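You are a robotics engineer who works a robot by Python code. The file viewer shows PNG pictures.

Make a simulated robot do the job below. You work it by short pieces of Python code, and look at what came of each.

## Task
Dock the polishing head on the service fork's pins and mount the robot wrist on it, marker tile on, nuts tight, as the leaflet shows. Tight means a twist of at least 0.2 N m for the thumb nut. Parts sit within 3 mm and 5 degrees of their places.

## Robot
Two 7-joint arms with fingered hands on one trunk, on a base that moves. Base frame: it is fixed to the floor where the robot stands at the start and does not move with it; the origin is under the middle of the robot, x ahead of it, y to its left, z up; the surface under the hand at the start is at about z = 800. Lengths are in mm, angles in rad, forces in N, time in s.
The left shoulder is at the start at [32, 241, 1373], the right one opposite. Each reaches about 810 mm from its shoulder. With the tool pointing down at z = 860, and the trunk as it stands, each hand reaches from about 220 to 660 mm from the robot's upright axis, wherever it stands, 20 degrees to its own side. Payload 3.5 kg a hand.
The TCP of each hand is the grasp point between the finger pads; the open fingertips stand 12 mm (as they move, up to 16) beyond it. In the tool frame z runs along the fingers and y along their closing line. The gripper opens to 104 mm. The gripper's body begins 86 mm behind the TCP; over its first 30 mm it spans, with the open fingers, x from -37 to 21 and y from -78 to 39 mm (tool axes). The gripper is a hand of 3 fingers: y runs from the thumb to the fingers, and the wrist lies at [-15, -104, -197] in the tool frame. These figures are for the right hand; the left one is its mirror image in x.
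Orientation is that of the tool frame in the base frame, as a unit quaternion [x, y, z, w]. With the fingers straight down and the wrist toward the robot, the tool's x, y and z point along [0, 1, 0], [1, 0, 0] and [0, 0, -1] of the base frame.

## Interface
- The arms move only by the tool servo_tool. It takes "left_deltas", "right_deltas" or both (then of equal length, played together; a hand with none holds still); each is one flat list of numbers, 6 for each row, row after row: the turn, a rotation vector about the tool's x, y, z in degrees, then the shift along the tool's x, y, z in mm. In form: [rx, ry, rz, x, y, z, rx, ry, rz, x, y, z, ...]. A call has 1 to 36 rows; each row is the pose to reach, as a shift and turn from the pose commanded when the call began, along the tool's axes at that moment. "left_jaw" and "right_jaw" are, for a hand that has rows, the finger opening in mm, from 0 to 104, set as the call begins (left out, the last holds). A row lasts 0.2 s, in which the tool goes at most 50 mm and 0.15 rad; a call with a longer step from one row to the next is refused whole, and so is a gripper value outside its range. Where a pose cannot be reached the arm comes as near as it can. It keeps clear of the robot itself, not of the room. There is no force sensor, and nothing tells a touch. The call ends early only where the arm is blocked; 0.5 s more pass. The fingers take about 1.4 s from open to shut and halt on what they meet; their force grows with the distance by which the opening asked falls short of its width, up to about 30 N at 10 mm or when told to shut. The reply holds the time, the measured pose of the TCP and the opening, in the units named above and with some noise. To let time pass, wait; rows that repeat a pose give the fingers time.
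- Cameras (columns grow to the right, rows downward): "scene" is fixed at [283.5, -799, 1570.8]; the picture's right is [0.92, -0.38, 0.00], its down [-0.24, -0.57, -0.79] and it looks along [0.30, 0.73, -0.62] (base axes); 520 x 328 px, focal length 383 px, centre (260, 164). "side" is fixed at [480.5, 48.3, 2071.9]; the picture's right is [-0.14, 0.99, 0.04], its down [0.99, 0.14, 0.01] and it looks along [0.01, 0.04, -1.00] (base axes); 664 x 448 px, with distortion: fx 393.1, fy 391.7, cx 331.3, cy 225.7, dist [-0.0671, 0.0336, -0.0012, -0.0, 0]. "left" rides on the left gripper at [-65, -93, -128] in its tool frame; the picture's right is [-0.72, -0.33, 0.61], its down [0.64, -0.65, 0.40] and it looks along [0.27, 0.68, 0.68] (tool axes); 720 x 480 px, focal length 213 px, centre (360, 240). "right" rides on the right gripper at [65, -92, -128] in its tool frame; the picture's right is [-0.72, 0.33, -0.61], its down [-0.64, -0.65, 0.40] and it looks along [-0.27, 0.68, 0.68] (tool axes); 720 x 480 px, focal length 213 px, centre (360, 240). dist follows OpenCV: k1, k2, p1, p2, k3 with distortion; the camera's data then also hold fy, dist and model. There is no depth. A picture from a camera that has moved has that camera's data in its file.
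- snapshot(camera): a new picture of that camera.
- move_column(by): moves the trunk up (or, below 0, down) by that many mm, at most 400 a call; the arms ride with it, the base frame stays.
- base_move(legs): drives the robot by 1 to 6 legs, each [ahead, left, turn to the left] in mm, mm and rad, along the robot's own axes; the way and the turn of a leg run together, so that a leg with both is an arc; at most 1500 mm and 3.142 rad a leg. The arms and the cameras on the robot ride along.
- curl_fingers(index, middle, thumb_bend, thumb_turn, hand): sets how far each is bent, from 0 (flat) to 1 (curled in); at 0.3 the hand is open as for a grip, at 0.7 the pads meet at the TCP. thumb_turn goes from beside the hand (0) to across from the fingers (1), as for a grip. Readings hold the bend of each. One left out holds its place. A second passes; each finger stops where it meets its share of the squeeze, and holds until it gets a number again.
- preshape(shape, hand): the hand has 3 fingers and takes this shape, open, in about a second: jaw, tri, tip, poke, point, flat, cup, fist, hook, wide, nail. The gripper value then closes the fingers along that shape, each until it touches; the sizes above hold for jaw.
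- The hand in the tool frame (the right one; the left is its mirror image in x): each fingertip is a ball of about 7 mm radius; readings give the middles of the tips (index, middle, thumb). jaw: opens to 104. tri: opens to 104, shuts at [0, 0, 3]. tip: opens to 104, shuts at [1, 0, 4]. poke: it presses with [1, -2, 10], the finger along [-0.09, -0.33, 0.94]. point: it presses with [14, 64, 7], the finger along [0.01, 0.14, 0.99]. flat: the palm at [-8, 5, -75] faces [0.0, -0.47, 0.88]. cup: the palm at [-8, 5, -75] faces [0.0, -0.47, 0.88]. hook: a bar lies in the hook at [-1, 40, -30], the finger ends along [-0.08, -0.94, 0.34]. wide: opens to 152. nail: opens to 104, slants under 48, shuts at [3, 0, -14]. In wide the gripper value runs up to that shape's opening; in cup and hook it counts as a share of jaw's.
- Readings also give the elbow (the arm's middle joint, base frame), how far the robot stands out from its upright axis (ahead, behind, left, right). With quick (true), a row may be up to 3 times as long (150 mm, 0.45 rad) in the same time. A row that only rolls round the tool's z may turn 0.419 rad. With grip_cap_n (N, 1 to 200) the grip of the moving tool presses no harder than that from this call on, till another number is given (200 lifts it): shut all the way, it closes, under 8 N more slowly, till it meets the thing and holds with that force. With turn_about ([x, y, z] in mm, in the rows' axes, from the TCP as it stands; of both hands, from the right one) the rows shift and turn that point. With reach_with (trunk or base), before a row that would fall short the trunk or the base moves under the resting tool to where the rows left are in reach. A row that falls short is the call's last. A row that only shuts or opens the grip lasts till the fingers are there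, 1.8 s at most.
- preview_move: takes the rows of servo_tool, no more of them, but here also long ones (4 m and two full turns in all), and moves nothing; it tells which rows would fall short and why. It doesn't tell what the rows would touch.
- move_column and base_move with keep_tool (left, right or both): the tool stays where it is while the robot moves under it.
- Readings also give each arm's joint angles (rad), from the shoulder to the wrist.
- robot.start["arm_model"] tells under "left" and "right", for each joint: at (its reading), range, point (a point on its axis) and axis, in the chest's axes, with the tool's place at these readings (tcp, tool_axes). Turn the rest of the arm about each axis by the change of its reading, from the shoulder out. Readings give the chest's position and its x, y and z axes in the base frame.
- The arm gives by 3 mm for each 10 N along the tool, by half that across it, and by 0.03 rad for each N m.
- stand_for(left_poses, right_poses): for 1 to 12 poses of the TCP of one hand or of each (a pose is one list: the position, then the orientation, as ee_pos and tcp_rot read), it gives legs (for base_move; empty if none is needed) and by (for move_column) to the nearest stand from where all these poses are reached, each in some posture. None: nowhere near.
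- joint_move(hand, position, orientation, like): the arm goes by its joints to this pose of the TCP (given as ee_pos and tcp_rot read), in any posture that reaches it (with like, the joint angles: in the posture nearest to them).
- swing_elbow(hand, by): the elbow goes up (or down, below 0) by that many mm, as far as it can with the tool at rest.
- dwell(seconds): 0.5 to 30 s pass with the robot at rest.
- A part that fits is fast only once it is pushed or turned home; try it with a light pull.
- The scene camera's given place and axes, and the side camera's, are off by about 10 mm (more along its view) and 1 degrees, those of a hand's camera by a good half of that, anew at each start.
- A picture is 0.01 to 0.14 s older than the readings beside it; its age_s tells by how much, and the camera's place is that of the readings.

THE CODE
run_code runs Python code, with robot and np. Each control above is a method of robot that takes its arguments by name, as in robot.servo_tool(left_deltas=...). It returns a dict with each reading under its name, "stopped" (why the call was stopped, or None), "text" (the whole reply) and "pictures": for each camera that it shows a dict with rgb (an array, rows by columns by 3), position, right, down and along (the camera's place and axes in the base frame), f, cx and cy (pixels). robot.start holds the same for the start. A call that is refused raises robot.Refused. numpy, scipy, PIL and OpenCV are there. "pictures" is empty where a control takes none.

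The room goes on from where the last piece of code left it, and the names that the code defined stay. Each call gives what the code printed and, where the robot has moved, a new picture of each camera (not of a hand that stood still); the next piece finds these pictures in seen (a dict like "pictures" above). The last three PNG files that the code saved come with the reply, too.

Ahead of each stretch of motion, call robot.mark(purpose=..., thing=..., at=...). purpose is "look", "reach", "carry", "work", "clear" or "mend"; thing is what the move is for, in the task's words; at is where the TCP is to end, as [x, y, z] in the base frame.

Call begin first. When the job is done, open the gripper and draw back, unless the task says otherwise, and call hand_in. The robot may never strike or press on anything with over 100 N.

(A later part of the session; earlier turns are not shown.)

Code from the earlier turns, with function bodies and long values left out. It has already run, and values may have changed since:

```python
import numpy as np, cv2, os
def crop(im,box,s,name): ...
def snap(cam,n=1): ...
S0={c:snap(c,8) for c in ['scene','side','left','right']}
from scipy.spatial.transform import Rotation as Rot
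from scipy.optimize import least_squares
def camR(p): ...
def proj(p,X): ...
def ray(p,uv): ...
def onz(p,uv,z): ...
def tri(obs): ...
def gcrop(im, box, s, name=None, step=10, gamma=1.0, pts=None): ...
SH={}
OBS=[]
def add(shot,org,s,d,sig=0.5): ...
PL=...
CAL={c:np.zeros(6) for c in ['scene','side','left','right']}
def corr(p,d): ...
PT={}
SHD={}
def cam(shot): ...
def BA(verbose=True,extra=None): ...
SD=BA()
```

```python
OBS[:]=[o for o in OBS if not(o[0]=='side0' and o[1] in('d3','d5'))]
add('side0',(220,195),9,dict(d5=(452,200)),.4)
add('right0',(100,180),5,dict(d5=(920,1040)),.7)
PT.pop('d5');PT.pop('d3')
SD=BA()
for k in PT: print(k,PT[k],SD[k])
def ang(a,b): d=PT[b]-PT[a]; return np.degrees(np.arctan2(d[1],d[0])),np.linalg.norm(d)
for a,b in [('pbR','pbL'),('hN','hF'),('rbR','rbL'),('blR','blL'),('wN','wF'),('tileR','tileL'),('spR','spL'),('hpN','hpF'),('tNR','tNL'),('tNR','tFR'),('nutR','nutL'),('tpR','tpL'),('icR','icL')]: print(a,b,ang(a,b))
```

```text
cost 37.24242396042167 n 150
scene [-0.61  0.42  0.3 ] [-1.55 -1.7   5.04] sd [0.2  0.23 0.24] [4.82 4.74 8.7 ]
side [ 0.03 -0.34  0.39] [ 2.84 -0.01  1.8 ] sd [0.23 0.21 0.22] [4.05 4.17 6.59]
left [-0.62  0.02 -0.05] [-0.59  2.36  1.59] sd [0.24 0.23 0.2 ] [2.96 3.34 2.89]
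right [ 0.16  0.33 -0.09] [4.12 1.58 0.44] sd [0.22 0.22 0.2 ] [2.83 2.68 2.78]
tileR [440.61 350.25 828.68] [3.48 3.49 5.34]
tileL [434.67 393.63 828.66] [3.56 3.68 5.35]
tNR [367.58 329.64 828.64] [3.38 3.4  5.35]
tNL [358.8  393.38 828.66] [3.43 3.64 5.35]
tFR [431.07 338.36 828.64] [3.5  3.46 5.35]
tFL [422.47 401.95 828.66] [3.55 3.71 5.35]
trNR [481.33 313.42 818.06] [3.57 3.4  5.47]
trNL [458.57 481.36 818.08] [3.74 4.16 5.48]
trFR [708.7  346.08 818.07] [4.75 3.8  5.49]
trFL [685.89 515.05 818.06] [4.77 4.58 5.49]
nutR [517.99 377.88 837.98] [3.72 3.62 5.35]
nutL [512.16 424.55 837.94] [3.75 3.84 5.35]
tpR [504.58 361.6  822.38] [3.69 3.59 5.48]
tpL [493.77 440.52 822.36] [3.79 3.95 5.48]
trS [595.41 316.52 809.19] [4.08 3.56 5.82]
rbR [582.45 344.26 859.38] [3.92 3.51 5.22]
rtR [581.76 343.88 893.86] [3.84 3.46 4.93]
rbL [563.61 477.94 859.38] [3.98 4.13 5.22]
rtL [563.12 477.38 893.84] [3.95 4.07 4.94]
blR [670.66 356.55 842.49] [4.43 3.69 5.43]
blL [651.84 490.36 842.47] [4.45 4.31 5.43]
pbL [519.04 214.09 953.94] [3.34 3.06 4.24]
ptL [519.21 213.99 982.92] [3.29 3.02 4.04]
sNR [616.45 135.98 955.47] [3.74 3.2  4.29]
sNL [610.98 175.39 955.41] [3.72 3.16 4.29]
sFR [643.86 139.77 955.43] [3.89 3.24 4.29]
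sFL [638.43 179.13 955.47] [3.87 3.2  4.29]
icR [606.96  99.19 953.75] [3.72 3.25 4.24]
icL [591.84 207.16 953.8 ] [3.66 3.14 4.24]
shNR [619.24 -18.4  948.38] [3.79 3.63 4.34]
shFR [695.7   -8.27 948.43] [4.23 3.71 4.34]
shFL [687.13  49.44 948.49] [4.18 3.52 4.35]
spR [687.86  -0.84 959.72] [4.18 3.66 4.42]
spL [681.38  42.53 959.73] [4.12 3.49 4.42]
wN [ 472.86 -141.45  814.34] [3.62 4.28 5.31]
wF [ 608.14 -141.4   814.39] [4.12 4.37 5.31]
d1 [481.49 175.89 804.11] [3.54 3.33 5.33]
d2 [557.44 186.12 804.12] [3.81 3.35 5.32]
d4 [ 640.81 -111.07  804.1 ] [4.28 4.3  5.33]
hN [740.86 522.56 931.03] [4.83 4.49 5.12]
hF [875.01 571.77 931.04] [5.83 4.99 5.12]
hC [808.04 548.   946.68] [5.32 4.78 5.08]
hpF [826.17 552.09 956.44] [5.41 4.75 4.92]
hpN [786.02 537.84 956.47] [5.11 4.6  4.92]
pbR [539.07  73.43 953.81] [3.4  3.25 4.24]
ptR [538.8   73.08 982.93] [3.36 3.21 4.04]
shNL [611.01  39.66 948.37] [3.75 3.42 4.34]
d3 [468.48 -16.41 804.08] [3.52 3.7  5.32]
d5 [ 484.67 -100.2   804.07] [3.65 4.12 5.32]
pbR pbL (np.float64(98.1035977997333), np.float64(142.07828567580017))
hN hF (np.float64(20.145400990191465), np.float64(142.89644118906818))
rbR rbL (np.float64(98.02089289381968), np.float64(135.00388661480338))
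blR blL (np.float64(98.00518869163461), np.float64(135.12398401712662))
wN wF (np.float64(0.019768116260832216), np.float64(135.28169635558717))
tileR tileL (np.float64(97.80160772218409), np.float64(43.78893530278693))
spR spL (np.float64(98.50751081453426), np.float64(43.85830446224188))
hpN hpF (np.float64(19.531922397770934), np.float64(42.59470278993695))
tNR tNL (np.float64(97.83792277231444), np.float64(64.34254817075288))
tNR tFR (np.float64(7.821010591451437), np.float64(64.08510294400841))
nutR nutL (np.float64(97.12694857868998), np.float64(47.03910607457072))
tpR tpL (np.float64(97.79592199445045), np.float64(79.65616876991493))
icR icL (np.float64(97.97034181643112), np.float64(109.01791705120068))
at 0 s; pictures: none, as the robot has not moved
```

```python
TA=np.radians(8.0); U=np.array([np.cos(TA),np.sin(TA),0]); V=np.array([-np.sin(TA),np.cos(TA),0]); Z=np.array([0,0,1.])
def uv(X): X=np.asarray(X); return np.array([X@U,X@V,X[2]])
def W(u,v,z): return u*U+v*V+z*Z
cs=cam('side0')
gcrop(S0['side']['rgb'],(220,0,664,448),3,'a.png',step=20,gamma=.8)
for n,p,z in [('table NL',(486.5,192.3),804),('table FL',(486,375.5),804),('table front',(200,192.5),804),('table back',(260,381),804),('skirt in',(424,100),0),('skirt out',(430,100),80),('base front',(320,168),200),('base left',(369,125),200)]:
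    print(n,uv(onz(cs,p,z)))
def Rtool(yaw,tilt=0,roll=0):
    # fingers down, tool y at yaw (deg); tilt about tool x, roll about tool y (deg)
    a=np.radians(yaw); y=np.array([np.cos(a),np.sin(a),0]); z=np.array([0,0,-1.]); x=np.cross(y,z)
    return np.array([x,y,z]).T@Rot.from_euler('YX',[roll,tilt],degrees=True).as_matrix()
def Q(R): return Rot.from_matrix(R).as_quat().tolist()
for h in ['left','right']:
  for yaw in [-70,-40,-20,0,20,50]:
    try:
        r=robot.stand_for(**{h+'_poses':[[808,548,940]+Q(Rtool(yaw))]}); print(h,yaw,r['text'])
    except Exception as e: print(e)
for k in ['hN','hF','hC','pbL','pbR','tileL','tileR','spL','spR','rbL','rbR','blL','blR','wN','wF','nutL','nutR']: print(k,uv(PT[k]))
```

```text
table NL [389.42 544.11 804.  ]
table FL [1003.8   545.95  804.  ]
table front [ 387.18 -389.75  804.  ]
table back [1002.97 -204.84  804.  ]
skirt in [-165.62  560.51    0.  ]
skirt out [-141.01  569.61   80.  ]
base front [227.57   0.89 200.  ]
base left [ 20.88 236.44 200.  ]
left -70 legs: [[150.0, 225.0, 0.0], [0.0, 0.0, -0.524]]
by: -300.0
left -40 legs: [[150.0, 225.0, 0.0], [0.0, 0.0, -0.262]]
by: -300.0
left -20 legs: [[150.0, 225.0, 0.0], [0.0, 0.0, -0.262]]
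by: -200.0
left 0 legs: [[150.0, 150.0, 0.0], [0.0, 0.0, -0.262]]
by: -200.0
left 20 legs: [[150.0, 150.0, 0.0]]
by: -300.0
left 50 legs: [[150.0, 150.0, 0.0], [0.0, 0.0, -0.262]]
by: -200.0
right -70 legs: [[150.0, 225.0, 0.0], [0.0, 0.0, 1.571]]
by: -300.0
right -40 legs: [[150.0, 225.0, 0.0], [0.0, 0.0, 1.571]]
by: -200.0
right -20 legs: [[150.0, 225.0, 0.0], [0.0, 0.0, 1.047]]
by: -300.0
right 0 legs: [[150.0, 225.0, 0.0], [0.0, 0.0, 1.047]]
by: -300.0
right 20 legs: [[150.0, 225.0, 0.0], [0.0, 0.0, 1.047]]
by: -200.0
right 50 legs: [[150.0, 225.0, 0.0], [0.0, 0.0, 1.047]]
by: -200.0
hN [806.37 414.36 931.03]
hF [946.07 444.43 931.04]
hC [876.45 430.21 946.68]
pbL [543.78 139.77 953.94]
pbR [544.04  -2.31 953.81]
tileL [485.22 329.31 828.66]
tileR [485.07 285.52 828.68]
spL [680.66 -52.71 959.73]
spR [681.05 -96.57 959.72]
rbL [624.64 394.85 859.38]
rbR [624.69 259.84 859.38]
blL [713.74 394.87 842.47]
blR [713.76 259.74 842.49]
wN [ 448.57 -205.88  814.34]
wF [ 582.54 -224.66  814.39]
nutL [566.26 349.14 837.94]
nutR [565.54 302.11 837.98]
at 0 s; pictures: scene, side, a.png
```

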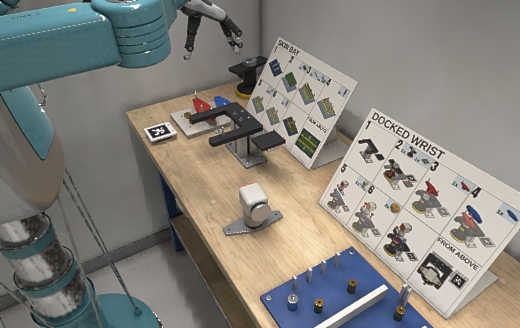

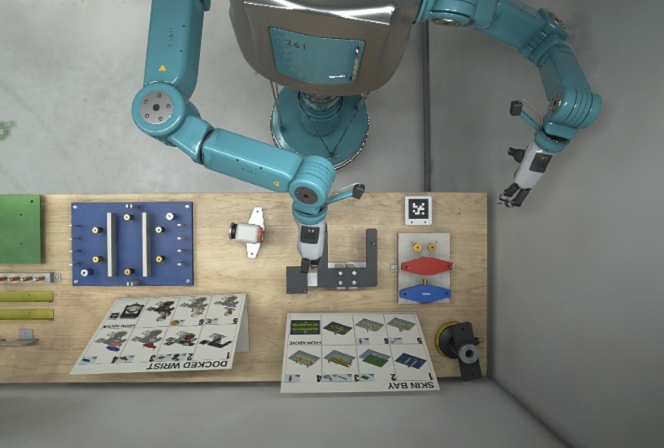

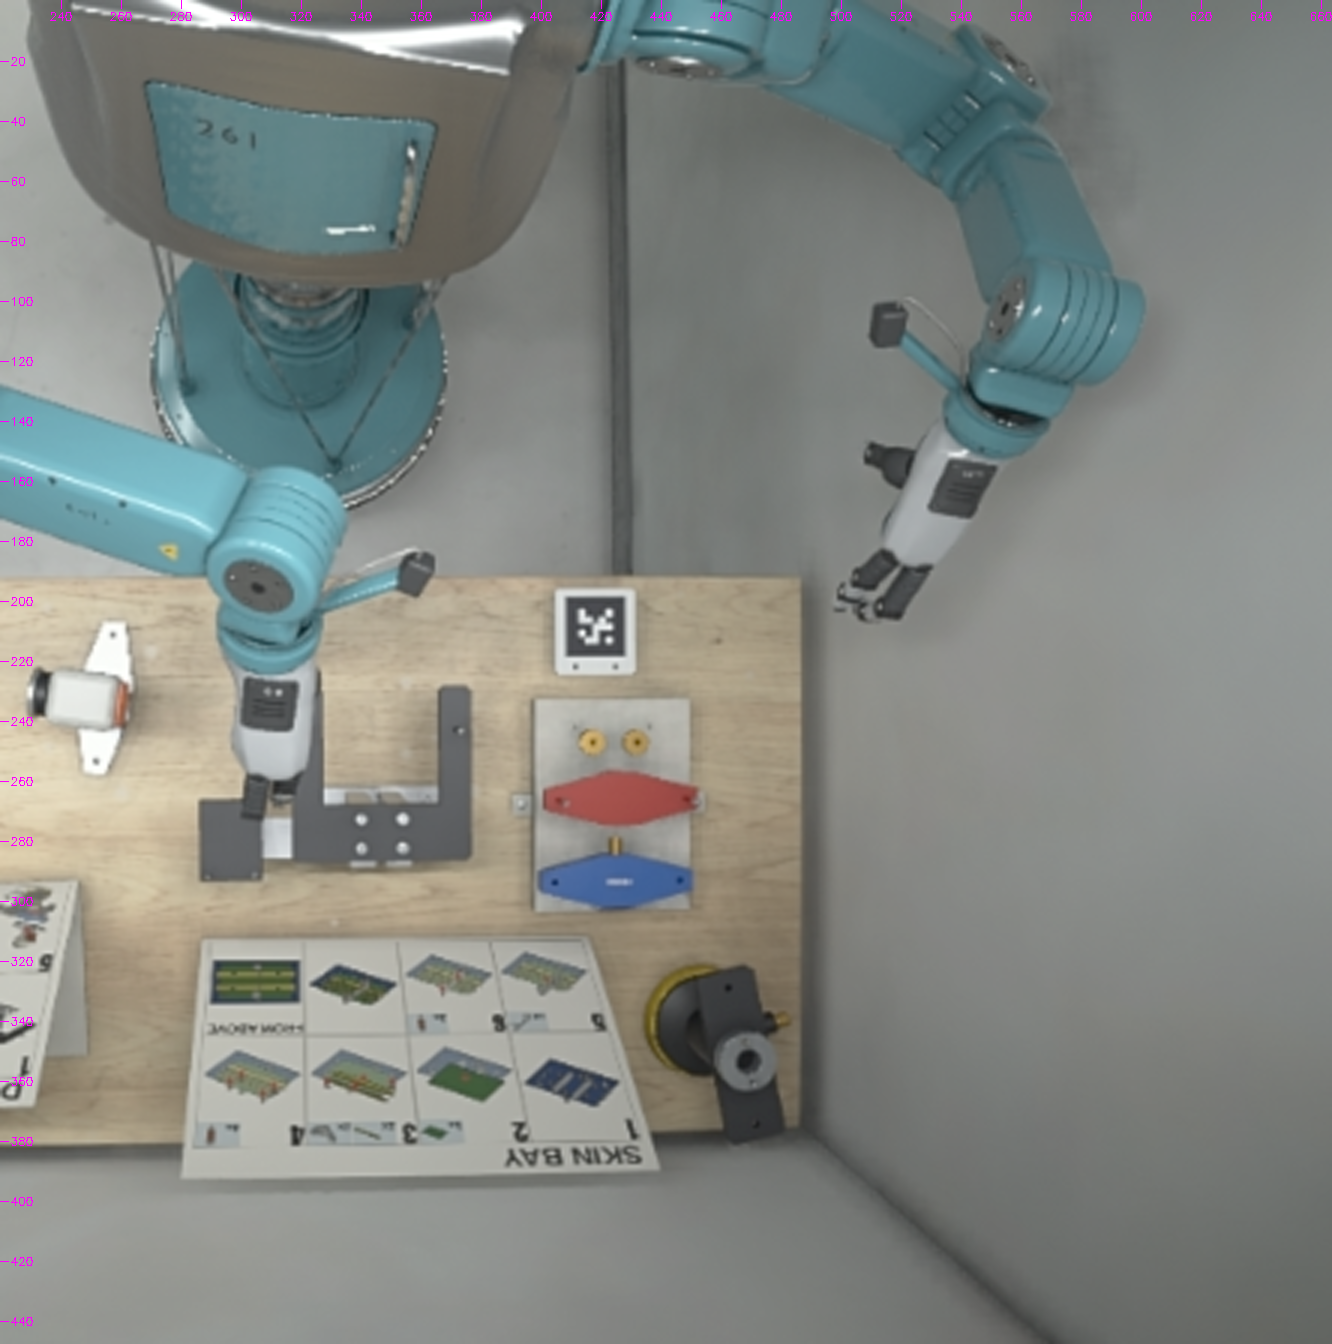

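```python
AM=robot.start['arm_model']
ST=dict(robot.start)
def chest(st=None):
    st=st or ST
    return np.array(st['chest position']),np.array(st['chest axes']).T
def fk(h,q,ch=None):
    m=AM[h]; R=np.eye(3); t=np.zeros(3); pts=[]; axs=[]
    for i in range(7):
        a=np.array(m['axis'][i]);a/=np.linalg.norm(a); p=np.array(m['point'][i])
        pts.append(R@p+t); axs.append(R@a)
        Ri=Rot.from_rotvec(a*(q[i]-m['at'][i])).as_matrix()
        t=R@(p-Ri@p)+t; R=R@Ri
    tcp=R@np.array(m['tcp'])+t; Rt=R@np.array(m['tool_axes']).T
    c,C=ch or chest()
    return c+C@tcp,C@Rt,np.array(pts)@C.T+c,np.array(axs)@C.T
for h in AM:
    p,R,pts,ax=fk(h,ST[h+'_joint angles']); print(h,p,ST[h+'_ee_pos'],pts[3],ST[h+'_elbow'],(pts[5]-p)@R,(pts[6]-p)@R,ax[6]@R)
r=robot.preview_move(left_deltas=[0,0,0,-100,200,100])
print(r.keys()); print(r['text'])
r=robot.preview_move(left_deltas=[0,0,0,78,490,250])
print(r['text'])
# leaflet corners
cr=cam('right0'); cl=cam('left0'); cn=cam('scene0')
for n,o in dict(TL=[(cs,(439.6,389.6)),(cr,(226.5,37.5)),(cl,(335.3,130.5)),(cn,(278,37.5))],TR=[(cs,(280.3,392)),(cr,(383.5,180.5)),(cn,(358,81))],BL=[(cs,(415.5,311.7)),(cr,(164,163.5)),(cl,(405,199.5))],BR=[(cs,(287,312.5)),(cr,(317,258.5)),(cn,(308,168))]).items():
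    X,e=tri(o); print(n,uv(X),e)
gcrop(S0['scene']['rgb'],(0,0,260,328),4,'a.png',step=20,gamma=.8)
```

```text
left [ 317.36  470.31 1192.64] [318.2, 469.6, 1193.8] [  -6.22  498.35 1216.83] [-4.4, 498.2, 1218.2] [  15.06 -104.47 -197.23] [  15.12  -71.27 -153.32] [-0.  -0.6 -0.8]
right [ 520.81   50.01 1211.58] [521.4, 48.8, 1211.5] [ 333.98 -231.68 1385.46] [335.1, -234.2, 1385.6] [ -15.09 -104.38 -197.29] [ -15.07  -71.29 -153.29] [-0.   0.6  0.8]
dict_keys(['stopped', 'text', 'every row is in reach', 'left fingertips at the last pose, as now bent (base frame)', 'pictures'])
every row is in reach
left fingertips at the last pose, as now bent (base frame): [[576.0, 363.0, 1090.0], [577.0, 380.0, 1089.0], [459.0, 369.0, 1091.0]]
left hand would fall short: row 1 (row 1: the arm is stretched; short by 213.0 mm and 0.0 rad; no clear posture reaches the last pose from here; it does with the base 141.0 mm ahead and 141.0 to the left and the trunk moved by -150.0; with reach_with the robot looks for a place from which the rows are in reach)
left fingertips at the last pose, as now bent (base frame): [[866.0, 541.0, 940.0], [867.0, 558.0, 939.0], [749.0, 547.0, 941.0]]
TL [ 927.34  302.26 1067.79] [array([-0.5, -0.6]), array([ 0.2, -0.1]), array([0.3, 0.9]), array([ 0.4, -0.8])]
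TR [ 923.5  -113.99 1070.68] [array([-0.2,  0.1]), array([ 0.4, -0.8]), array([-0.5,  0.8])]
BL [779.75 302.79 813.19] [array([-0. ,  0.1]), array([-0.3, -0.3]), array([0.3, 0. ])]
BR [ 774.54 -113.58  817.33] [array([-0.1,  0.1]), array([-0.3,  0.3]), array([ 0.2, -0.2])]
at 0 s; pictures: scene, side, a.png
```

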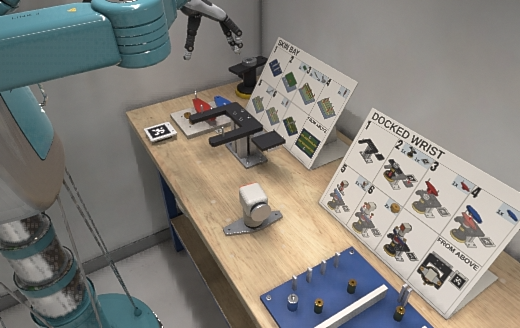

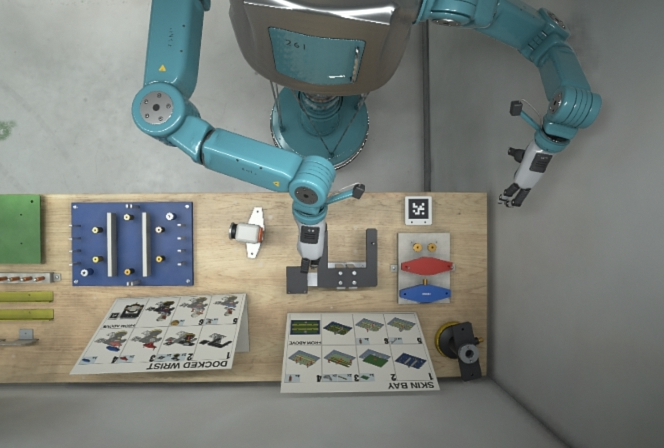

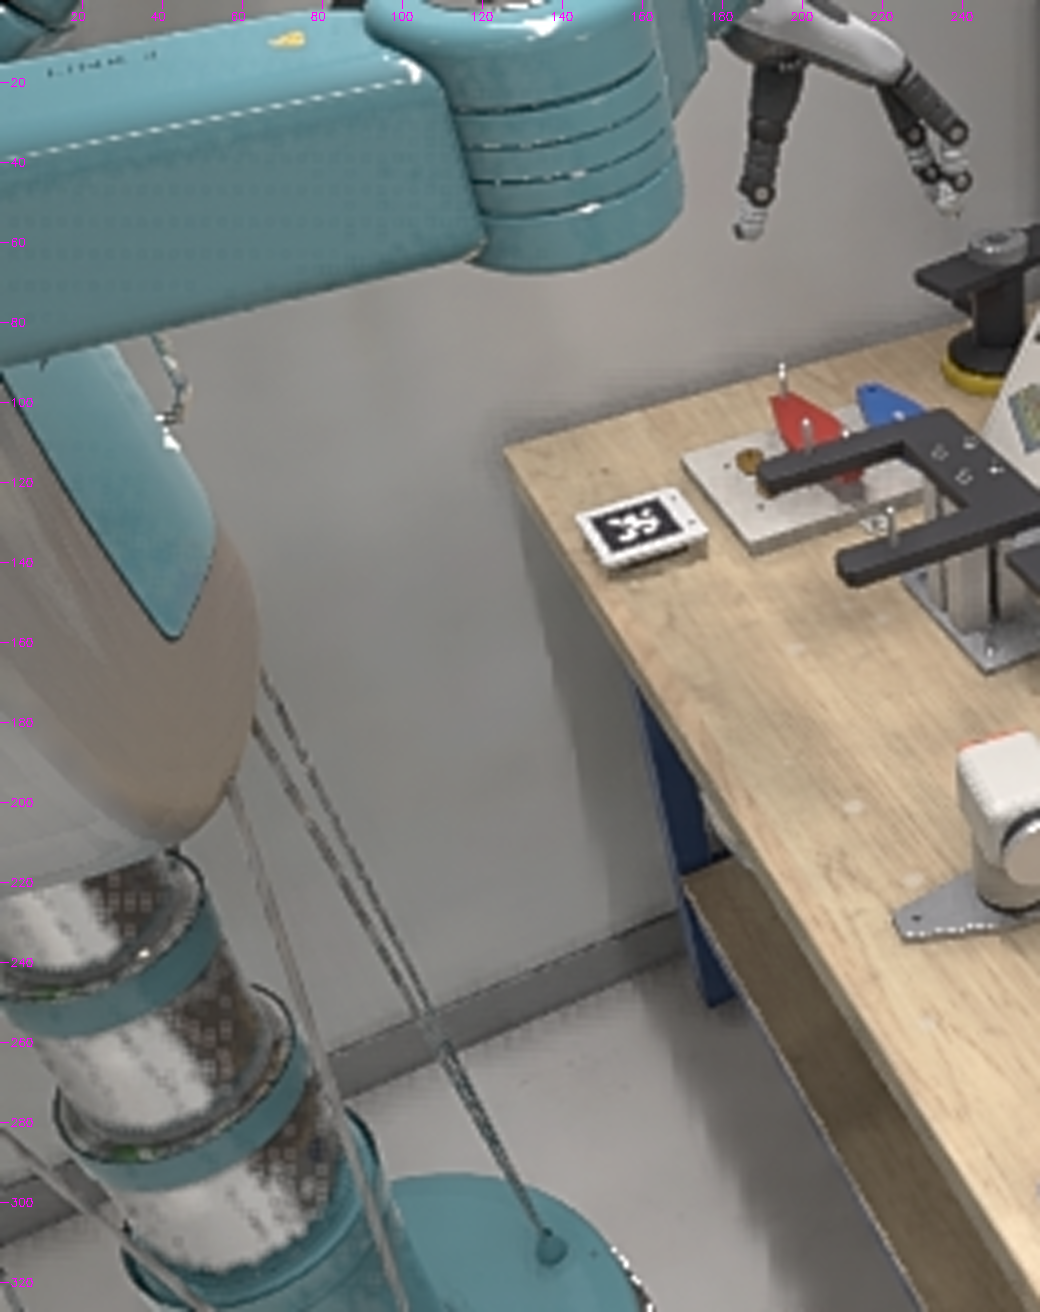

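```python
def onv(p,px,v):
    d=ray(p,px); o=np.array(p['position']); return o+d*(v-o@V)/(d@V)
def onu(p,px,u):
    d=ray(p,px); o=np.array(p['position']); return o+d*(u-o@U)/(d@U)
foot=onz(cn,(176.5,251.5),0); print('leg foot',uv(foot))
print('shelf corner',uv(onv(cn,(170.5,218),uv(foot)[1])), uv(onu(cn,(230,328),uv(foot)[0])))
print('chest front from scene',[uv(onv(cn,p,v)) for p,v in [((64,160),80),((45,210),0),((53,130),80)]])
print('chest front from side',[uv(onz(cs,(338,94),z)) for z in (1000,1100,1200)])
print('panel', uv(tri([(cs,(355,83)),(cn,(53,130))])[0]), uv(tri([(cs,(275,71)),(cn,(42.5,159))])[0]))
for j4 in [0.035,.2,.4,.6,1,2,2.5]:
    q=list(AM['left']['at']); q[3]=j4; pts=fk('left',q)[2]; print(j4,np.linalg.norm(pts[5]-pts[1]))
def circ(c,r,n=48): 
    a=np.linspace(0,2*np.pi,n,endpoint=False); return np.asarray(c)+r*np.stack([np.cos(a),np.sin(a),0*a],1)
def poly(pts,n=8):
    pts=np.array(pts); return np.concatenate([np.linspace(pts[i],pts[(i+1)%len(pts)],n,endpoint=False) for i in range(len(pts))])
def head_model(c,a,hw=30,hl=86):
    # c: centre of plate top
    e=np.array([np.cos(a),np.sin(a),0]); f=np.array([-e[1],e[0],0])
    top=poly([c+e*hl+f*hw,c-e*hl+f*hw,c-e*hl-f*hw,c+e*hl-f*hw])
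    return np.concatenate([top,top-Z*16,circ(c+Z*16,29),circ(c+Z*16,11.5,16),circ(c,29),circ(c-Z*119,62.5),circ(c-Z*127,62.5)])
hc=(PT['hN']+PT['hF'])/2
M=head_model(hc,np.radians(20.1))
gcrop(S0['right']['rgb'],(70,20,190,140),10,'a.png',gamma=.55,pts=proj(cr,M))
gcrop(S0['side']['rgb'],(420,305,500,395),12,'b.png',gamma=.6,pts=proj(cs,M))
gcrop(S0['scene']['rgb'],(215,45,280,110),14,'c.png',gamma=.6,pts=proj(cn,M))
```

```text
leg foot [450.6  462.55   0.  ]
shelf corner [455.69 462.55 243.61] [ 450.6  -148.25  217.28]
chest front from scene [array([140.56,  80.  , 973.93]), array([ 63.89,  -0.  , 905.61]), array([ 142.85,   80.  , 1063.45])]
chest front from side [array([ 133.25,   43.94, 1000.  ]), array([ 165.89,   38.33, 1100.  ]), array([ 198.52,   32.71, 1200.  ])]
panel [ 134.82   82.51 1065.82] [ 114.37 -115.18 1117.75]
0.035 580.8497027698814
0.2 582.7743089059295
0.4 579.8017860009985
0.6 571.045714374061
1 536.592013720443
2 362.2065514773144
2.5 238.40634401063494
at 0 s; pictures: a.png, b.png, c.png
```

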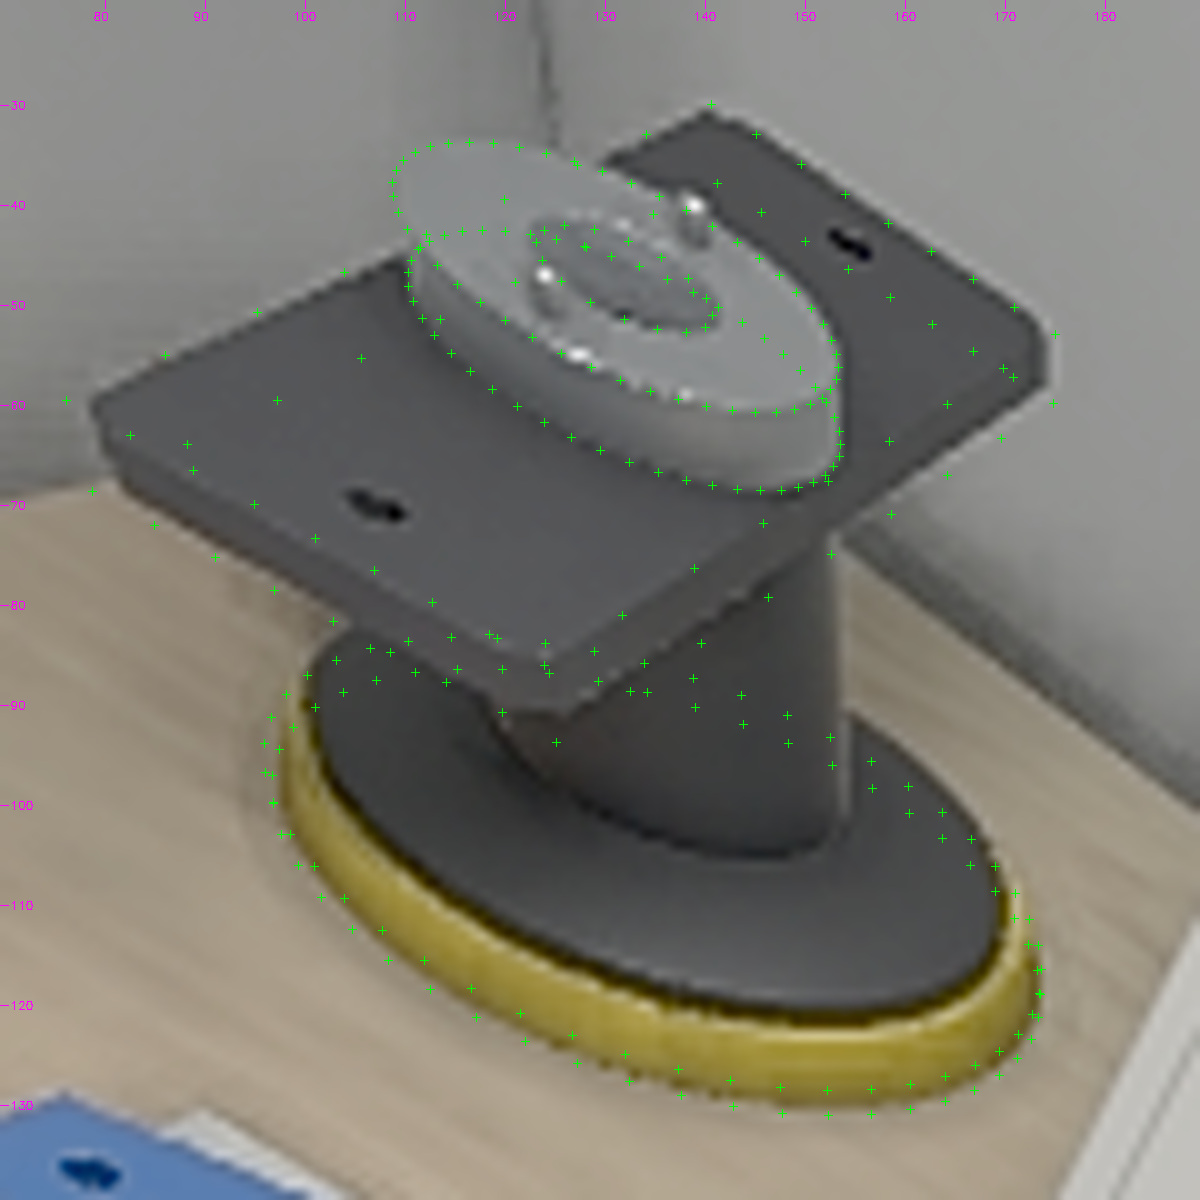

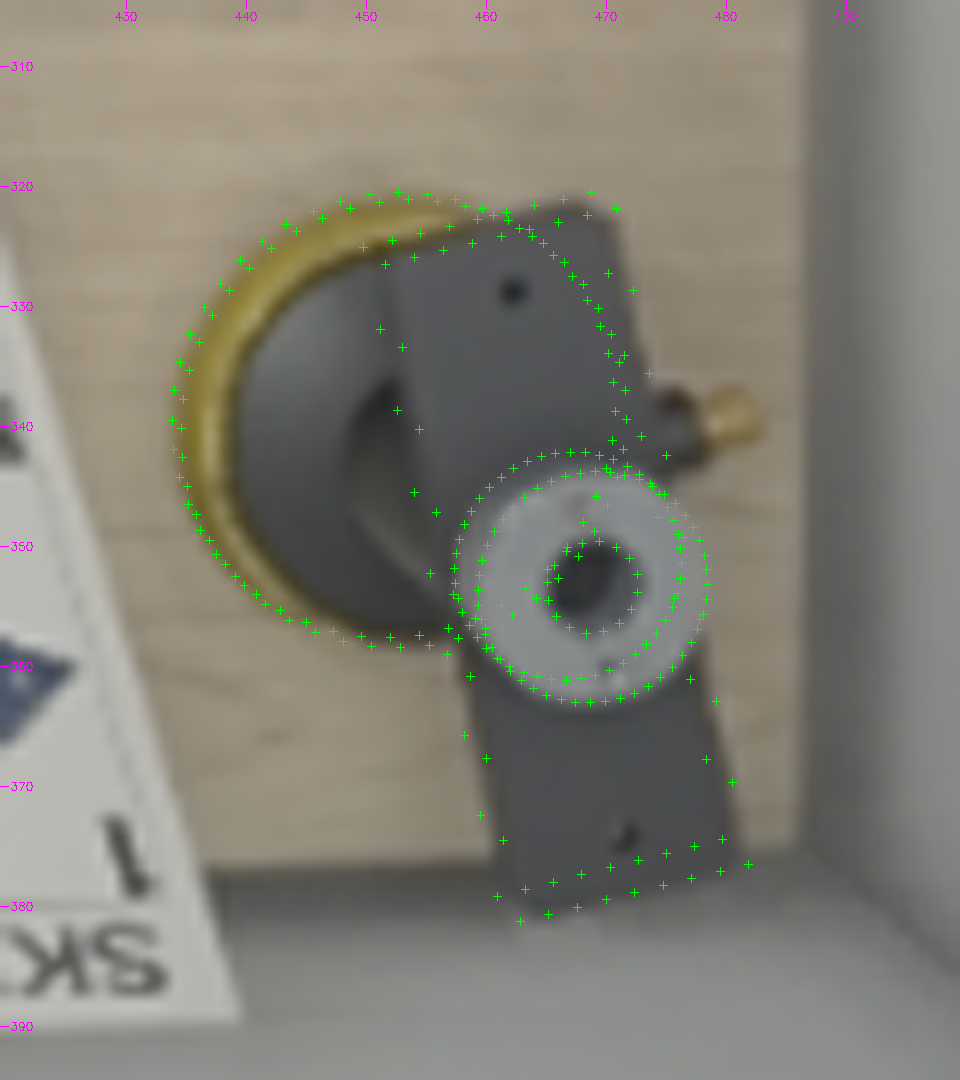

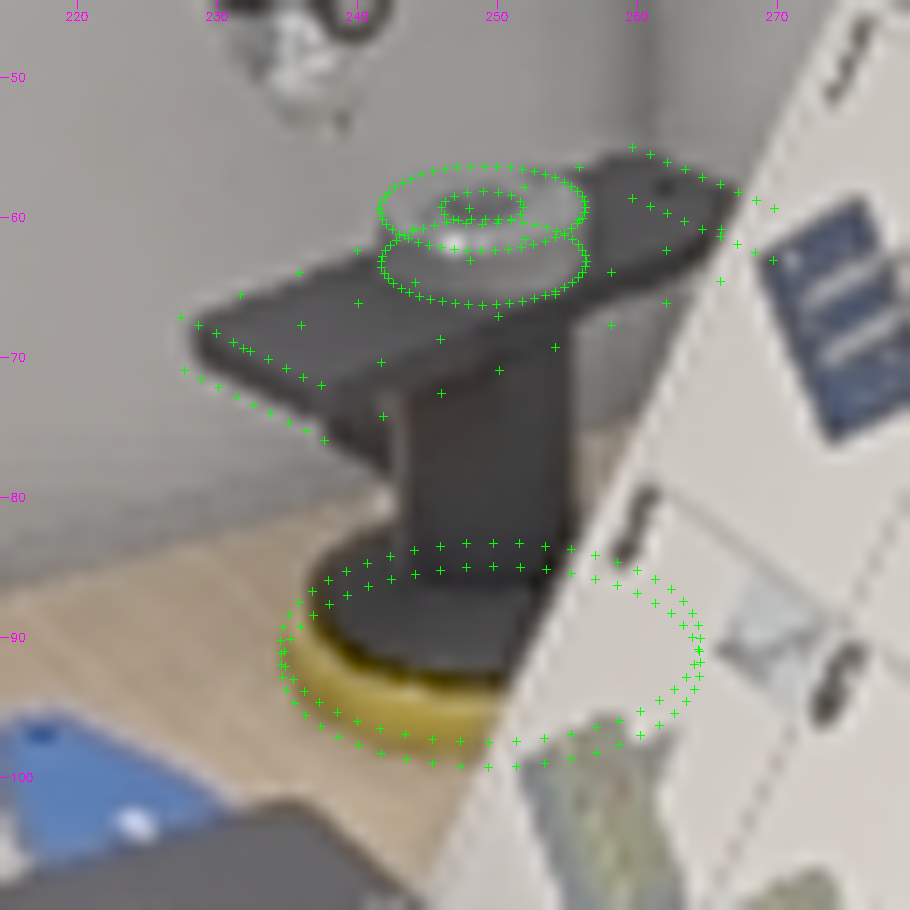

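```python
for i in range(4):
    r=robot.snapshot(camera='left'); p=r['pictures']['left']; print(p['position'],np.array(p['right'])*100,np.array(p['along'])*100,p['age_s'])
print(r.keys(), r['text'])
for h in ['left','right']:
    R=Rot.from_quat(ST[h+'_tcp_rot']).as_matrix(); p=robot.start['pictures'][h]
    print(h,ST[h+'_tcp_rot'],(p['position']-np.array(ST[h+'_ee_pos']))@R); print(np.round(camR(p)@R,4).tolist())
```

```text
[ 225.2  405.9 1323.4] [-32.57 -72.02 -61.25] [ 68.4   26.77 -67.86] 0.052
[ 225.2  405.9 1323.4] [-32.57 -72.02 -61.25] [ 68.4   26.77 -67.86] 0.052
[ 225.2  405.9 1323.4] [-32.57 -72.02 -61.25] [ 68.4   26.77 -67.86] 0.052
[ 225.2  405.9 1323.4] [-32.57 -72.02 -61.25] [ 68.4   26.77 -67.86] 0.052
dict_keys(['stopped', 'text', 'taken', 'pictures']) taken
left [0.707, 0.707, 0.0, 0.0] [ -63.7  -93.  -129.6]
[[-0.7202, -0.3257, 0.6125], [0.64, -0.6527, 0.4054], [0.2677, 0.684, 0.6786]]
right [0.707, 0.707, 0.0, 0.0] [  65.2  -92.3 -127.3]
[[-0.7199, 0.3251, -0.6133], [-0.6396, -0.6538, 0.4042], [-0.2695, 0.6833, 0.6785]]
at 0 s; pictures: none, as the robot has not moved
```

```python
from scipy.spatial.transform import Slerp, RotationSpline
from scipy.interpolate import PchipInterpolator, CubicSpline
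LOG=[]
MOUNT={'left':(np.array([-65,-93,-128.]),camR(robot.start['pictures']['left'])@Rot.from_quat([.7071,.7071,0,0]).as_matrix()),
       'right':(np.array([65,-92,-128.]),camR(robot.start['pictures']['right'])@Rot.from_quat([.7071,.7071,0,0]).as_matrix())}
def upd(r):
    global ST
    ST={**ST,**{k:v for k,v in r.items() if k!='pictures'}}; LOG.append({k:v for k,v in r.items() if k!='pictures'}|{'cams':{c:{a:b for a,b in p.items() if a!='rgb'} for c,p in r.get('pictures',{}).items()}})
    if r.get('stopped'): print('STOPPED:',r['stopped'])
    return r
def pose(h): return np.array(ST[h+'_ee_pos'],float),Rot.from_quat(ST[h+'_tcp_rot']).as_matrix()
def RT(yaw,tilt=0,roll=0): return Rtool(yaw+8.0,tilt,roll)   # yaw relative to the table
def desc(R):
    y=R[:,1]; yaw=np.degrees(np.arctan2(y[1],y[0]))
    e=Rot.from_matrix(Rtool(yaw).T@R).as_euler('YXZ',degrees=True); return np.array([yaw-8,e[1],e[0]])
def show(hs=('left','right')):
    for h in hs:
        p,R=pose(h); print(h,'uvz',uv(p),'yaw,tilt,roll',desc(R),'w',ST[h+'_gripper_width'],'elbow',uv(ST[h+'_elbow']),'q',ST[h+'_joint angles'])
    print('t',ST['time_s'],'base',ST['robot x, y, heading'],'chest',ST['chest position'],ST['chest axes'][0])
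def path(p0,R0,wps,vmax=40,wmax=.12,n=None,ramp=2.0):
    ps=np.array([p0]+[w[0] for w in wps],float); Rs=Rot.from_matrix(np.array([R0]+[w[1] for w in wps]))
    d=[max(np.linalg.norm(ps[i+1]-ps[i])/vmax,(Rs[i].inv()*Rs[i+1]).magnitude()/wmax,1e-3) for i in range(len(wps))]
    t=np.concatenate([[0],np.cumsum(d)])
    rv=(Rs[0].inv()*Rs).as_rotvec()
    if len(wps)>1: f=PchipInterpolator(t,np.hstack([ps,rv]))
    else: f=lambda s: np.hstack([ps,rv])[0]+np.outer(s/t[-1],np.diff(np.hstack([ps,rv]),axis=0)[0])
    s=np.linspace(0,t[-1],400); X=f(s)
    ds=np.maximum(np.linalg.norm(np.diff(X[:,:3],axis=0),axis=1)/vmax,np.linalg.norm(np.diff(X[:,3:],axis=0),axis=1)/wmax)
    L=np.concatenate([[0],np.cumsum(ds+1e-9)])
    N=n or max(1,int(np.ceil(L[-1]+min(ramp,L[-1]))))
    tt=np.linspace(0,N,N*20+1); rr=min(ramp,N/2)
    v=np.clip(np.minimum(tt,N-tt)/rr,0,1); c=np.concatenate([[0],np.cumsum((v[1:]+v[:-1])/2)]); c=c/c[-1]*L[-1]
    Xs=f(np.interp(c[20::20],L,s))
    return [(x[:3],(Rs[0]*Rot.from_rotvec(x[3:])).as_matrix()) for x in Xs]
def rows(p0,R0,pp):
    out=[]
    for p,R in pp: out+=list(np.degrees(Rot.from_matrix(R0.T@R).as_rotvec()))+list(R0.T@(p-p0))
    return [float(round(x,4)) for x in out]
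def move(left=None,right=None,vmax=40,wmax=.12,n=None,start={},preview=False,ramp=2.0,**kw):
    W_={h:w for h,w in (('left',left),('right',right)) if w is not None}
    s0={h:start.get(h) or pose(h) for h in W_}
    N=n or max(len(path(*s0[h],W_[h],vmax,wmax,ramp=ramp)) for h in W_)
    a={h+'_deltas':rows(*s0[h],path(*s0[h],W_[h],vmax,wmax,N,ramp=ramp)) for h in W_}
    if preview: r=robot.preview_move(**a); print(N,'rows',r['text']); return r
    return upd(robot.servo_tool(**a,**kw))
tl=[(np.array([545,440,1190.]),Rtool(8))]
tr=[(np.array([370,-230,1200.]),Rtool(8))]
move(left=tl,right=tr,preview=True)
robot.mark(purpose='reach',thing='polishing head',at=[808,548,940])
r=move(left=tl,right=tr); show(); print(r['text'])
```

```text
10 rows every row is in reach
left fingertips at the last pose, as now bent (base frame): [[603.0, 442.0, 1186.0], [602.0, 459.0, 1185.0], [486.0, 432.0, 1187.0]]
right fingertips at the last pose, as now bent (base frame): [[426.0, -216.0, 1197.0], [430.0, -232.0, 1196.0], [311.0, -238.0, 1198.0]]
STOPPED: stopped in row 5 (left hand): the arm was blocked; the commanded pose is now the measured one
left uvz [ 434.47  406.99 1190.6 ] yaw,tilt,roll [-6.22  0.65  0.01] w 103.7 elbow [ 101.09  510.9  1255.6 ] q [-0.19, 1.124, 0.621, 2.119, 1.159, -1.491, 0.286]
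right uvz [ 477.71  -85.82 1207.5 ] yaw,tilt,roll [-6.22 -0.25  0.4 ] w 103.7 elbow [ 278.3  -352.87 1378.7 ] q [1.616, 0.33, -1.478, 1.808, 0.96, -1.566, 1.424]
t 1.4 base [-0.4, 3.1, -0.001] chest [12.3, -1.8, 1372.7] [0.9995, 0.0, -0.0331]
time_s: 1.4
left_ee_pos: [373.6, 463.5, 1190.6]
left_tcp_rot: [0.696, 0.718, -0.004, -0.004]
left_gripper_width: 103.7
left_shape: jaw
left_bend: [0.3, 0.3, 0.3, 0.97]
left_fingertips: [[-5.5, 58.3, 3.3], [10.9, 59.4, 4.1], [-0.4, -58.6, 1.5]]
left_joint angles: [-0.19, 1.124, 0.621, 2.119, 1.159, -1.491, 0.286]
left_elbow: [29.0, 520.0, 1255.6]
right_ee_pos: [485.0, -18.5, 1207.5]
right_tcp_rot: [0.696, 0.718, 0.004, -0.001]
right_gripper_width: 103.7
right_shape: jaw
right_bend: [0.3, 0.3, 0.3, 0.97]
right_fingertips: [[6.2, 57.5, 2.9], [-11.2, 60.0, 3.6], [0.1, -59.2, 2.3]]
right_joint angles: [1.616, 0.33, -1.478, 1.808, 0.96, -1.566, 1.424]
right_elbow: [324.7, -310.7, 1378.7]
left joints allow a turn about the tool's z of: [3.316, -1.222]
right joints allow a turn about the tool's z of: [1.92, -2.618]
trunk travel left (down, up): [-467.0, 287.0]
robot x, y, heading: [-0.4, 3.1, -0.001]
stands out: [561.0, 240.0, 587.0, 366.0]
chest position: [12.3, -1.8, 1372.7]
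chest axes: [[0.9995, 0.0, -0.0331], [0.0, 1.0, 0.0006], [0.0331, -0.0006, 0.9995]]
stopped in row 5 (left hand): the arm was blocked; the commanded pose is now the measured one
at 1 s; pictures: scene, right, left, side
```

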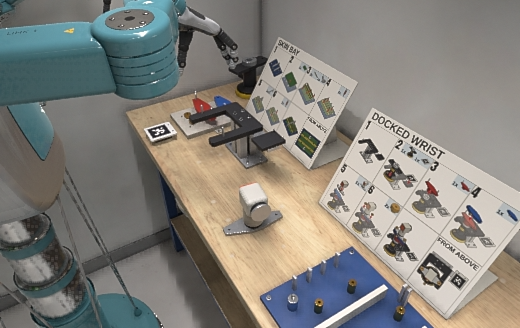

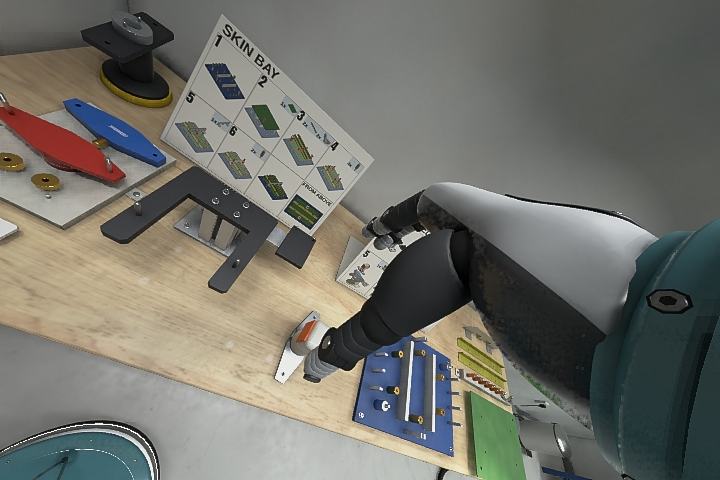

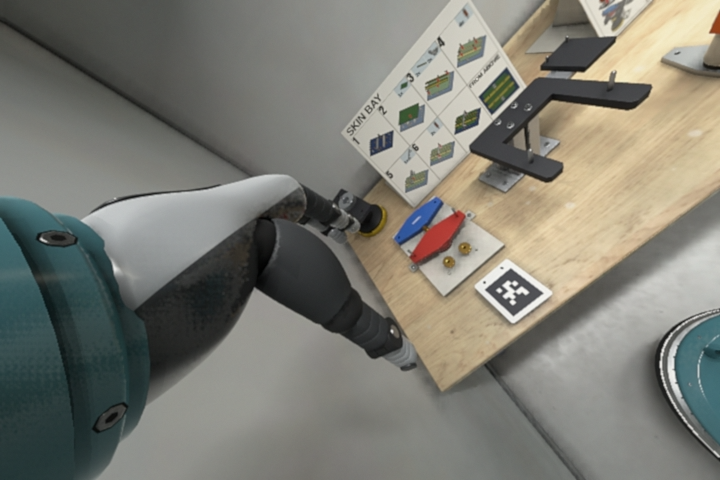

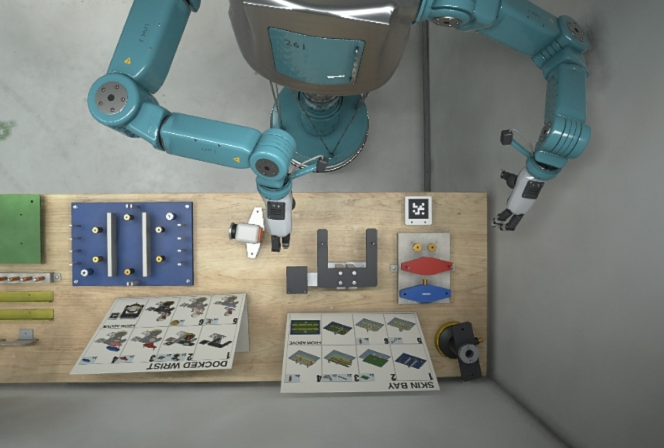

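```python
def jac(h,q,ch=None):
    p,R,pts,ax=fk(h,q,ch)
    return p,R,pts,np.vstack([np.cross(ax,p-pts).T/1000,ax.T])
def sim(h,q,pp,ch=None,wt=np.ones(7),sub=3):
    q=np.array(q,float); out=[]
    for P,Rr in pp:
        for it in range(6):
            p,R,pts,J=jac(h,q,ch); e=np.concatenate([(P-p)/1000,Rot.from_matrix(Rr@R.T).as_rotvec()])
            Wi=np.diag(1/wt); q=q+Wi@J.T@np.linalg.solve(J@Wi@J.T+1e-6*np.eye(6),e)
        out.append((q.copy(),fk(h,q,ch)[2]))
    return out
for h in ['left','right']:
    p0=np.array(robot.start[h+'_ee_pos']);R0=Rtool(0)
    pp=path(p0,R0,[fk(h,ST[h+'_joint angles'])[:2]],n=12)
    o=sim(h,robot.start[h+'_joint angles'],pp)
    print(h,o[-1][0],ST[h+'_joint angles'],o[-1][1][3],ST[h+'_elbow'])
gcrop(seen['side']['rgb'],(400,0,664,240),5,'a.png',step=20)
S1={c:snap(c,6) for c in ['scene','side','left','right']}
```

```text
left [-0.2   1.13  0.62  2.12  1.16 -1.49  0.29] [-0.19, 1.124, 0.621, 2.119, 1.159, -1.491, 0.286] [  29.11  518.41 1255.81] [29.0, 520.0, 1255.6]
right [ 1.62  0.33 -1.49  1.81  0.97 -1.56  1.43] [1.616, 0.33, -1.478, 1.808, 0.96, -1.566, 1.424] [ 326.76 -313.13 1380.22] [324.7, -310.7, 1378.7]
at 1 s; pictures: a.png
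```

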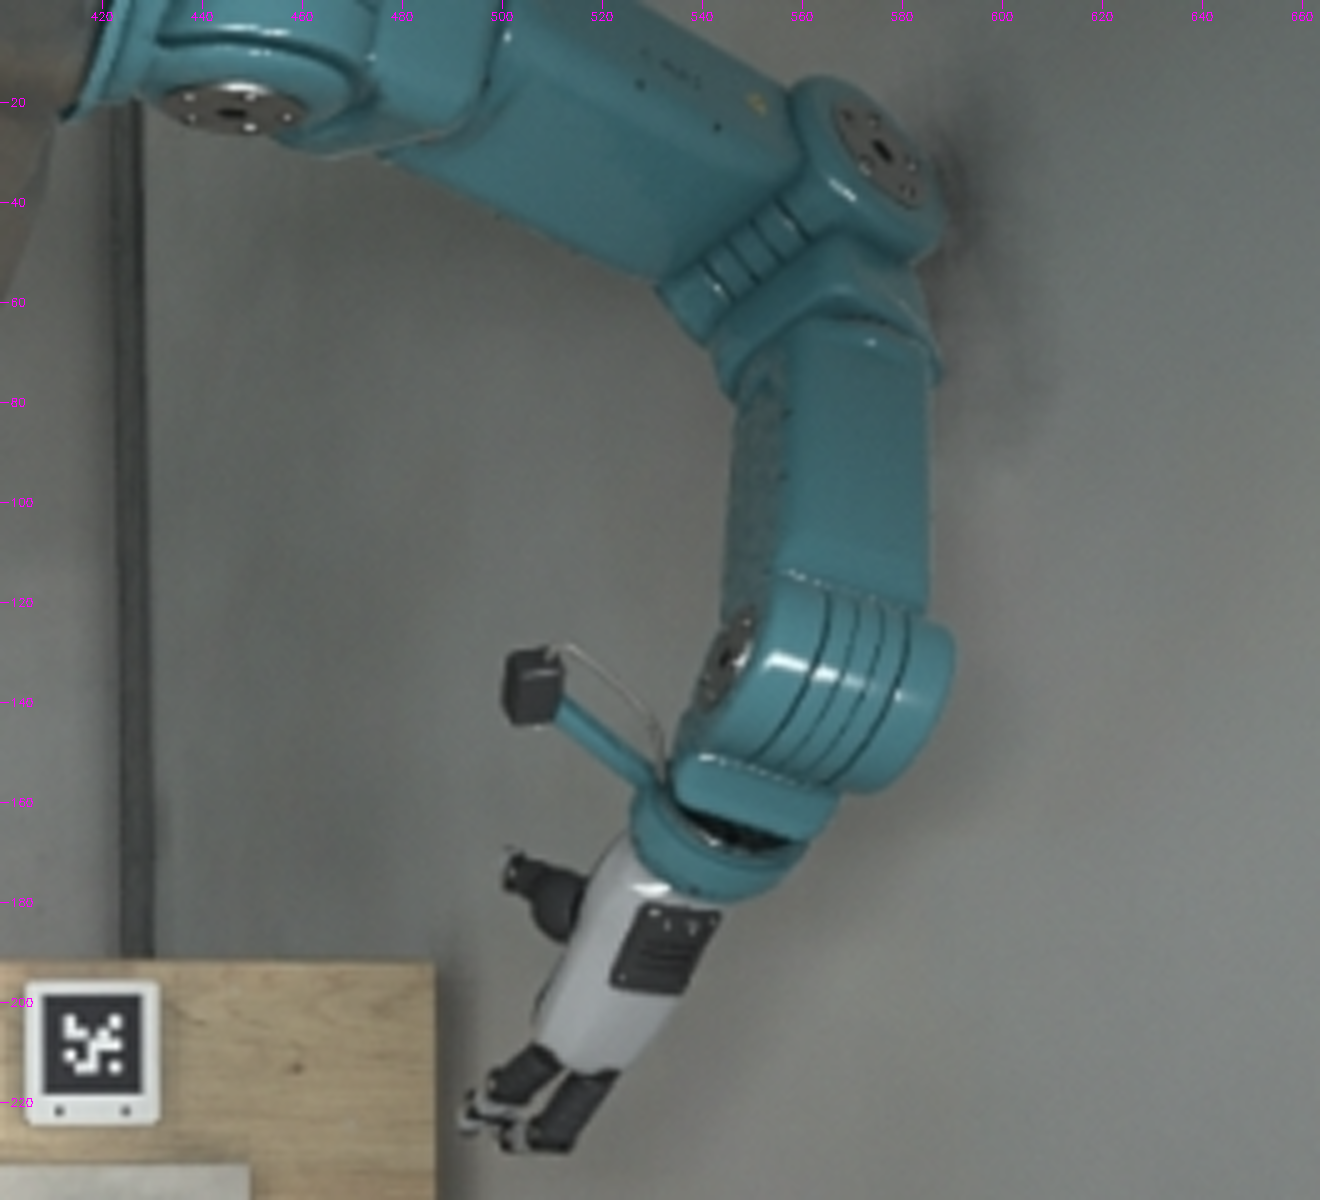

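```python
def simswing(h,q,by,ch=None):
    q=np.array(q,float); P,Rr,pts,_=fk(h,q,ch); z0=pts[3][2]
    for i in range(400):
        p,R,pts,J=jac(h,q,ch); n=np.linalg.svd(J)[2][-1]
        dz=fk(h,q+n*1e-4,ch)[2][3][2]-pts[3][2]
        if abs(pts[3][2]-z0)>=abs(by) or abs(dz)<1e-3: break
        q=q+n*.01*np.sign(dz*by); q=sim(h,q,[(P,Rr)],ch)[0][0]
    return q
def rep(h,o,name=''):
    qs=np.array([a for a,b in o]); el=np.array([uv(b[3]) for a,b in o]); wr=np.array([uv(b[5]) for a,b in o]); rg=np.array(AM[h]['range'])
    mg=np.minimum(qs-rg[:,0],rg[:,1]-qs).min(0)
    print(name,'elbow vmax %.0f zmin %.0f'%(el[:,1].max(),el[:,2].min()),'end elbow',el[-1].round(),'wrist vmax %.0f'%wr[:,1].max(),'q',qs[-1],'margin',mg)
    return qs[-1]
def chat(u,v,head=0,dz=0):
    c,C=chest(robot.start); Rz=Rot.from_euler('z',head,degrees=True).as_matrix()
    return W(u,v,0)+Rz@(c+Z*dz),Rz@C
def simmove(h,q,wps,ch=None,name=''):
    p,R=fk(h,q,ch)[:2]; return rep(h,sim(h,q,path(p,R,wps),ch),name)
for by in [-100,-150]:
    print('---',by)
    q=simswing('left',ST['left_joint angles'],by); print(q,uv(fk('left',q)[2][3]))
    q=simmove('left',q,[(np.array([560,450,1190.]),Rtool(8))],None,'fwd')
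    ch=chat(175,70,0,-150); print(uv(fk('left',q,ch)[0]),uv(fk('left',q,ch)[2][3]))
    q=simmove('left',q,[(W(876,430,1000),RT(-5)),(W(876,430,939),RT(-5))],ch,'grasp')
    q=simmove('left',q,[(W(876,430,1010),RT(-5)),(W(820,420,1090),RT(0))],ch,'lift')
    ch=chat(70,0,0,-150); print(uv(fk('left',q,ch)[0]),uv(fk('left',q,ch)[2][3]))
    q=simmove('left',q,[(W(520,290,1090),RT(35)),(W(420,180,1050),RT(65)),(W(430,69,1020),RT(73))],ch,'carry')
    q=simmove('left',q,[(W(544,69,1015),RT(73)),(W(544,69,974),RT(73))],ch,'dock')
    q=simmove('left',q,[(W(544,69,1040),RT(73)),(W(450,250,1020),RT(10)),(W(440,307,830),RT(0))],ch,'tile')
```

```text
--- -100
[ 0.33  0.62  0.6   2.12  0.77 -2.02 -0.08] [ 183.28  406.69 1154.72]
fwd elbow vmax 406 zmin 1157 end elbow [ 290.  366. 1219.] wrist vmax 428 q [ 0.85  0.57  0.06  1.45  0.47 -1.66 -0.01] margin [1.51 0.97 2.   0.42 2.11 0.01 2.93]
[ 791.69  440.18 1040.45] [ 464.18  438.44 1069.45]
grasp elbow vmax 436 zmin 1074 end elbow [ 501.  401. 1103.] wrist vmax 455 q [ 1.04  0.46 -0.05  0.75  0.45 -1.17 -0.27] margin [1.84 0.86 2.5  0.71 2.4  0.37 2.73]
lift elbow vmax 421 zmin 1105 end elbow [ 497.  421. 1113.] wrist vmax 454 q [ 1.06  0.53 -0.03  1.29  0.42 -1.69 -0.01] margin [1.82 0.86 2.5  0.73 2.41 0.31 2.74]
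[ 715.  350. 1090.] [ 392.15  350.53 1112.9 ]
carry elbow vmax 359 zmin 1010 end elbow [ 335.  155. 1010.] wrist vmax 361 q [ 0.74 -0.1  -0.76  2.   -0.65 -2.86  1.42] margin [ 1.89  0.3   1.8   0.08  2.21 -0.97  1.58]
dock elbow vmax 154 zmin 1012 end elbow [ 340.  145. 1018.] wrist vmax -26 q [ 0.76 -0.15 -0.55  1.57 -0.55 -2.42  1.51] margin [ 1.9   0.25  1.82  0.54  2.22 -0.82  1.5 ]
tile elbow vmax 368 zmin 951 end elbow [ 68. 355. 953.] wrist vmax 322 q [-0.36  0.35  0.28  2.29  0.35 -1.3   0.17] margin [ 0.79  0.25  1.99 -0.09  2.31 -0.57  1.51]
--- -150
[ 0.47  0.47  0.65  2.12  0.58 -2.15 -0.26] [ 216.01  363.27 1144.62]
fwd elbow vmax 362 zmin 1147 end elbow [ 302.  331. 1211.] wrist vmax 428 q [ 0.87  0.43  0.22  1.45  0.29 -1.72 -0.16] margin [ 1.64  0.83  1.94  0.42  2.3  -0.12  2.74]
[ 791.69  440.18 1040.45] [ 476.29  403.36 1061.23]
grasp elbow vmax 402 zmin 1066 end elbow [ 505.  385. 1100.] wrist vmax 455 q [ 1.05  0.38  0.14  0.75  0.29 -1.19 -0.35] margin [1.84 0.79 2.35 0.71 2.57 0.31 2.66]
lift elbow vmax 391 zmin 1102 end elbow [ 506.  391. 1107.] wrist vmax 454 q [ 1.07  0.41  0.13  1.29  0.24 -1.73 -0.13] margin [1.82 0.79 2.43 0.73 2.57 0.27 2.66]
[ 715.  350. 1090.] [ 401.06  320.98 1107.04]
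carry elbow vmax 321 zmin 1000 end elbow [ 315.  136. 1000.] wrist vmax 361 q [ 0.67 -0.18 -0.7   2.   -0.95 -2.78  1.17] margin [ 1.82  0.22  1.87  0.08  1.91 -0.92  1.83]
dock elbow vmax 134 zmin 1002 end elbow [ 320.  119. 1013.] wrist vmax -26 q [ 0.7  -0.26 -0.43  1.57 -0.78 -2.34  1.35] margin [ 1.83  0.14  1.89  0.54  1.93 -0.74  1.65]
tile elbow vmax 304 zmin 927 end elbow [ 74. 293. 932.] wrist vmax 322 q [-0.29  0.13  0.39  2.29  0.31 -1.38 -0.08] margin [ 0.87  0.14  2.09 -0.09  2.06 -0.49  1.67]
at 1 s; pictures: none, as the robot has not moved
```

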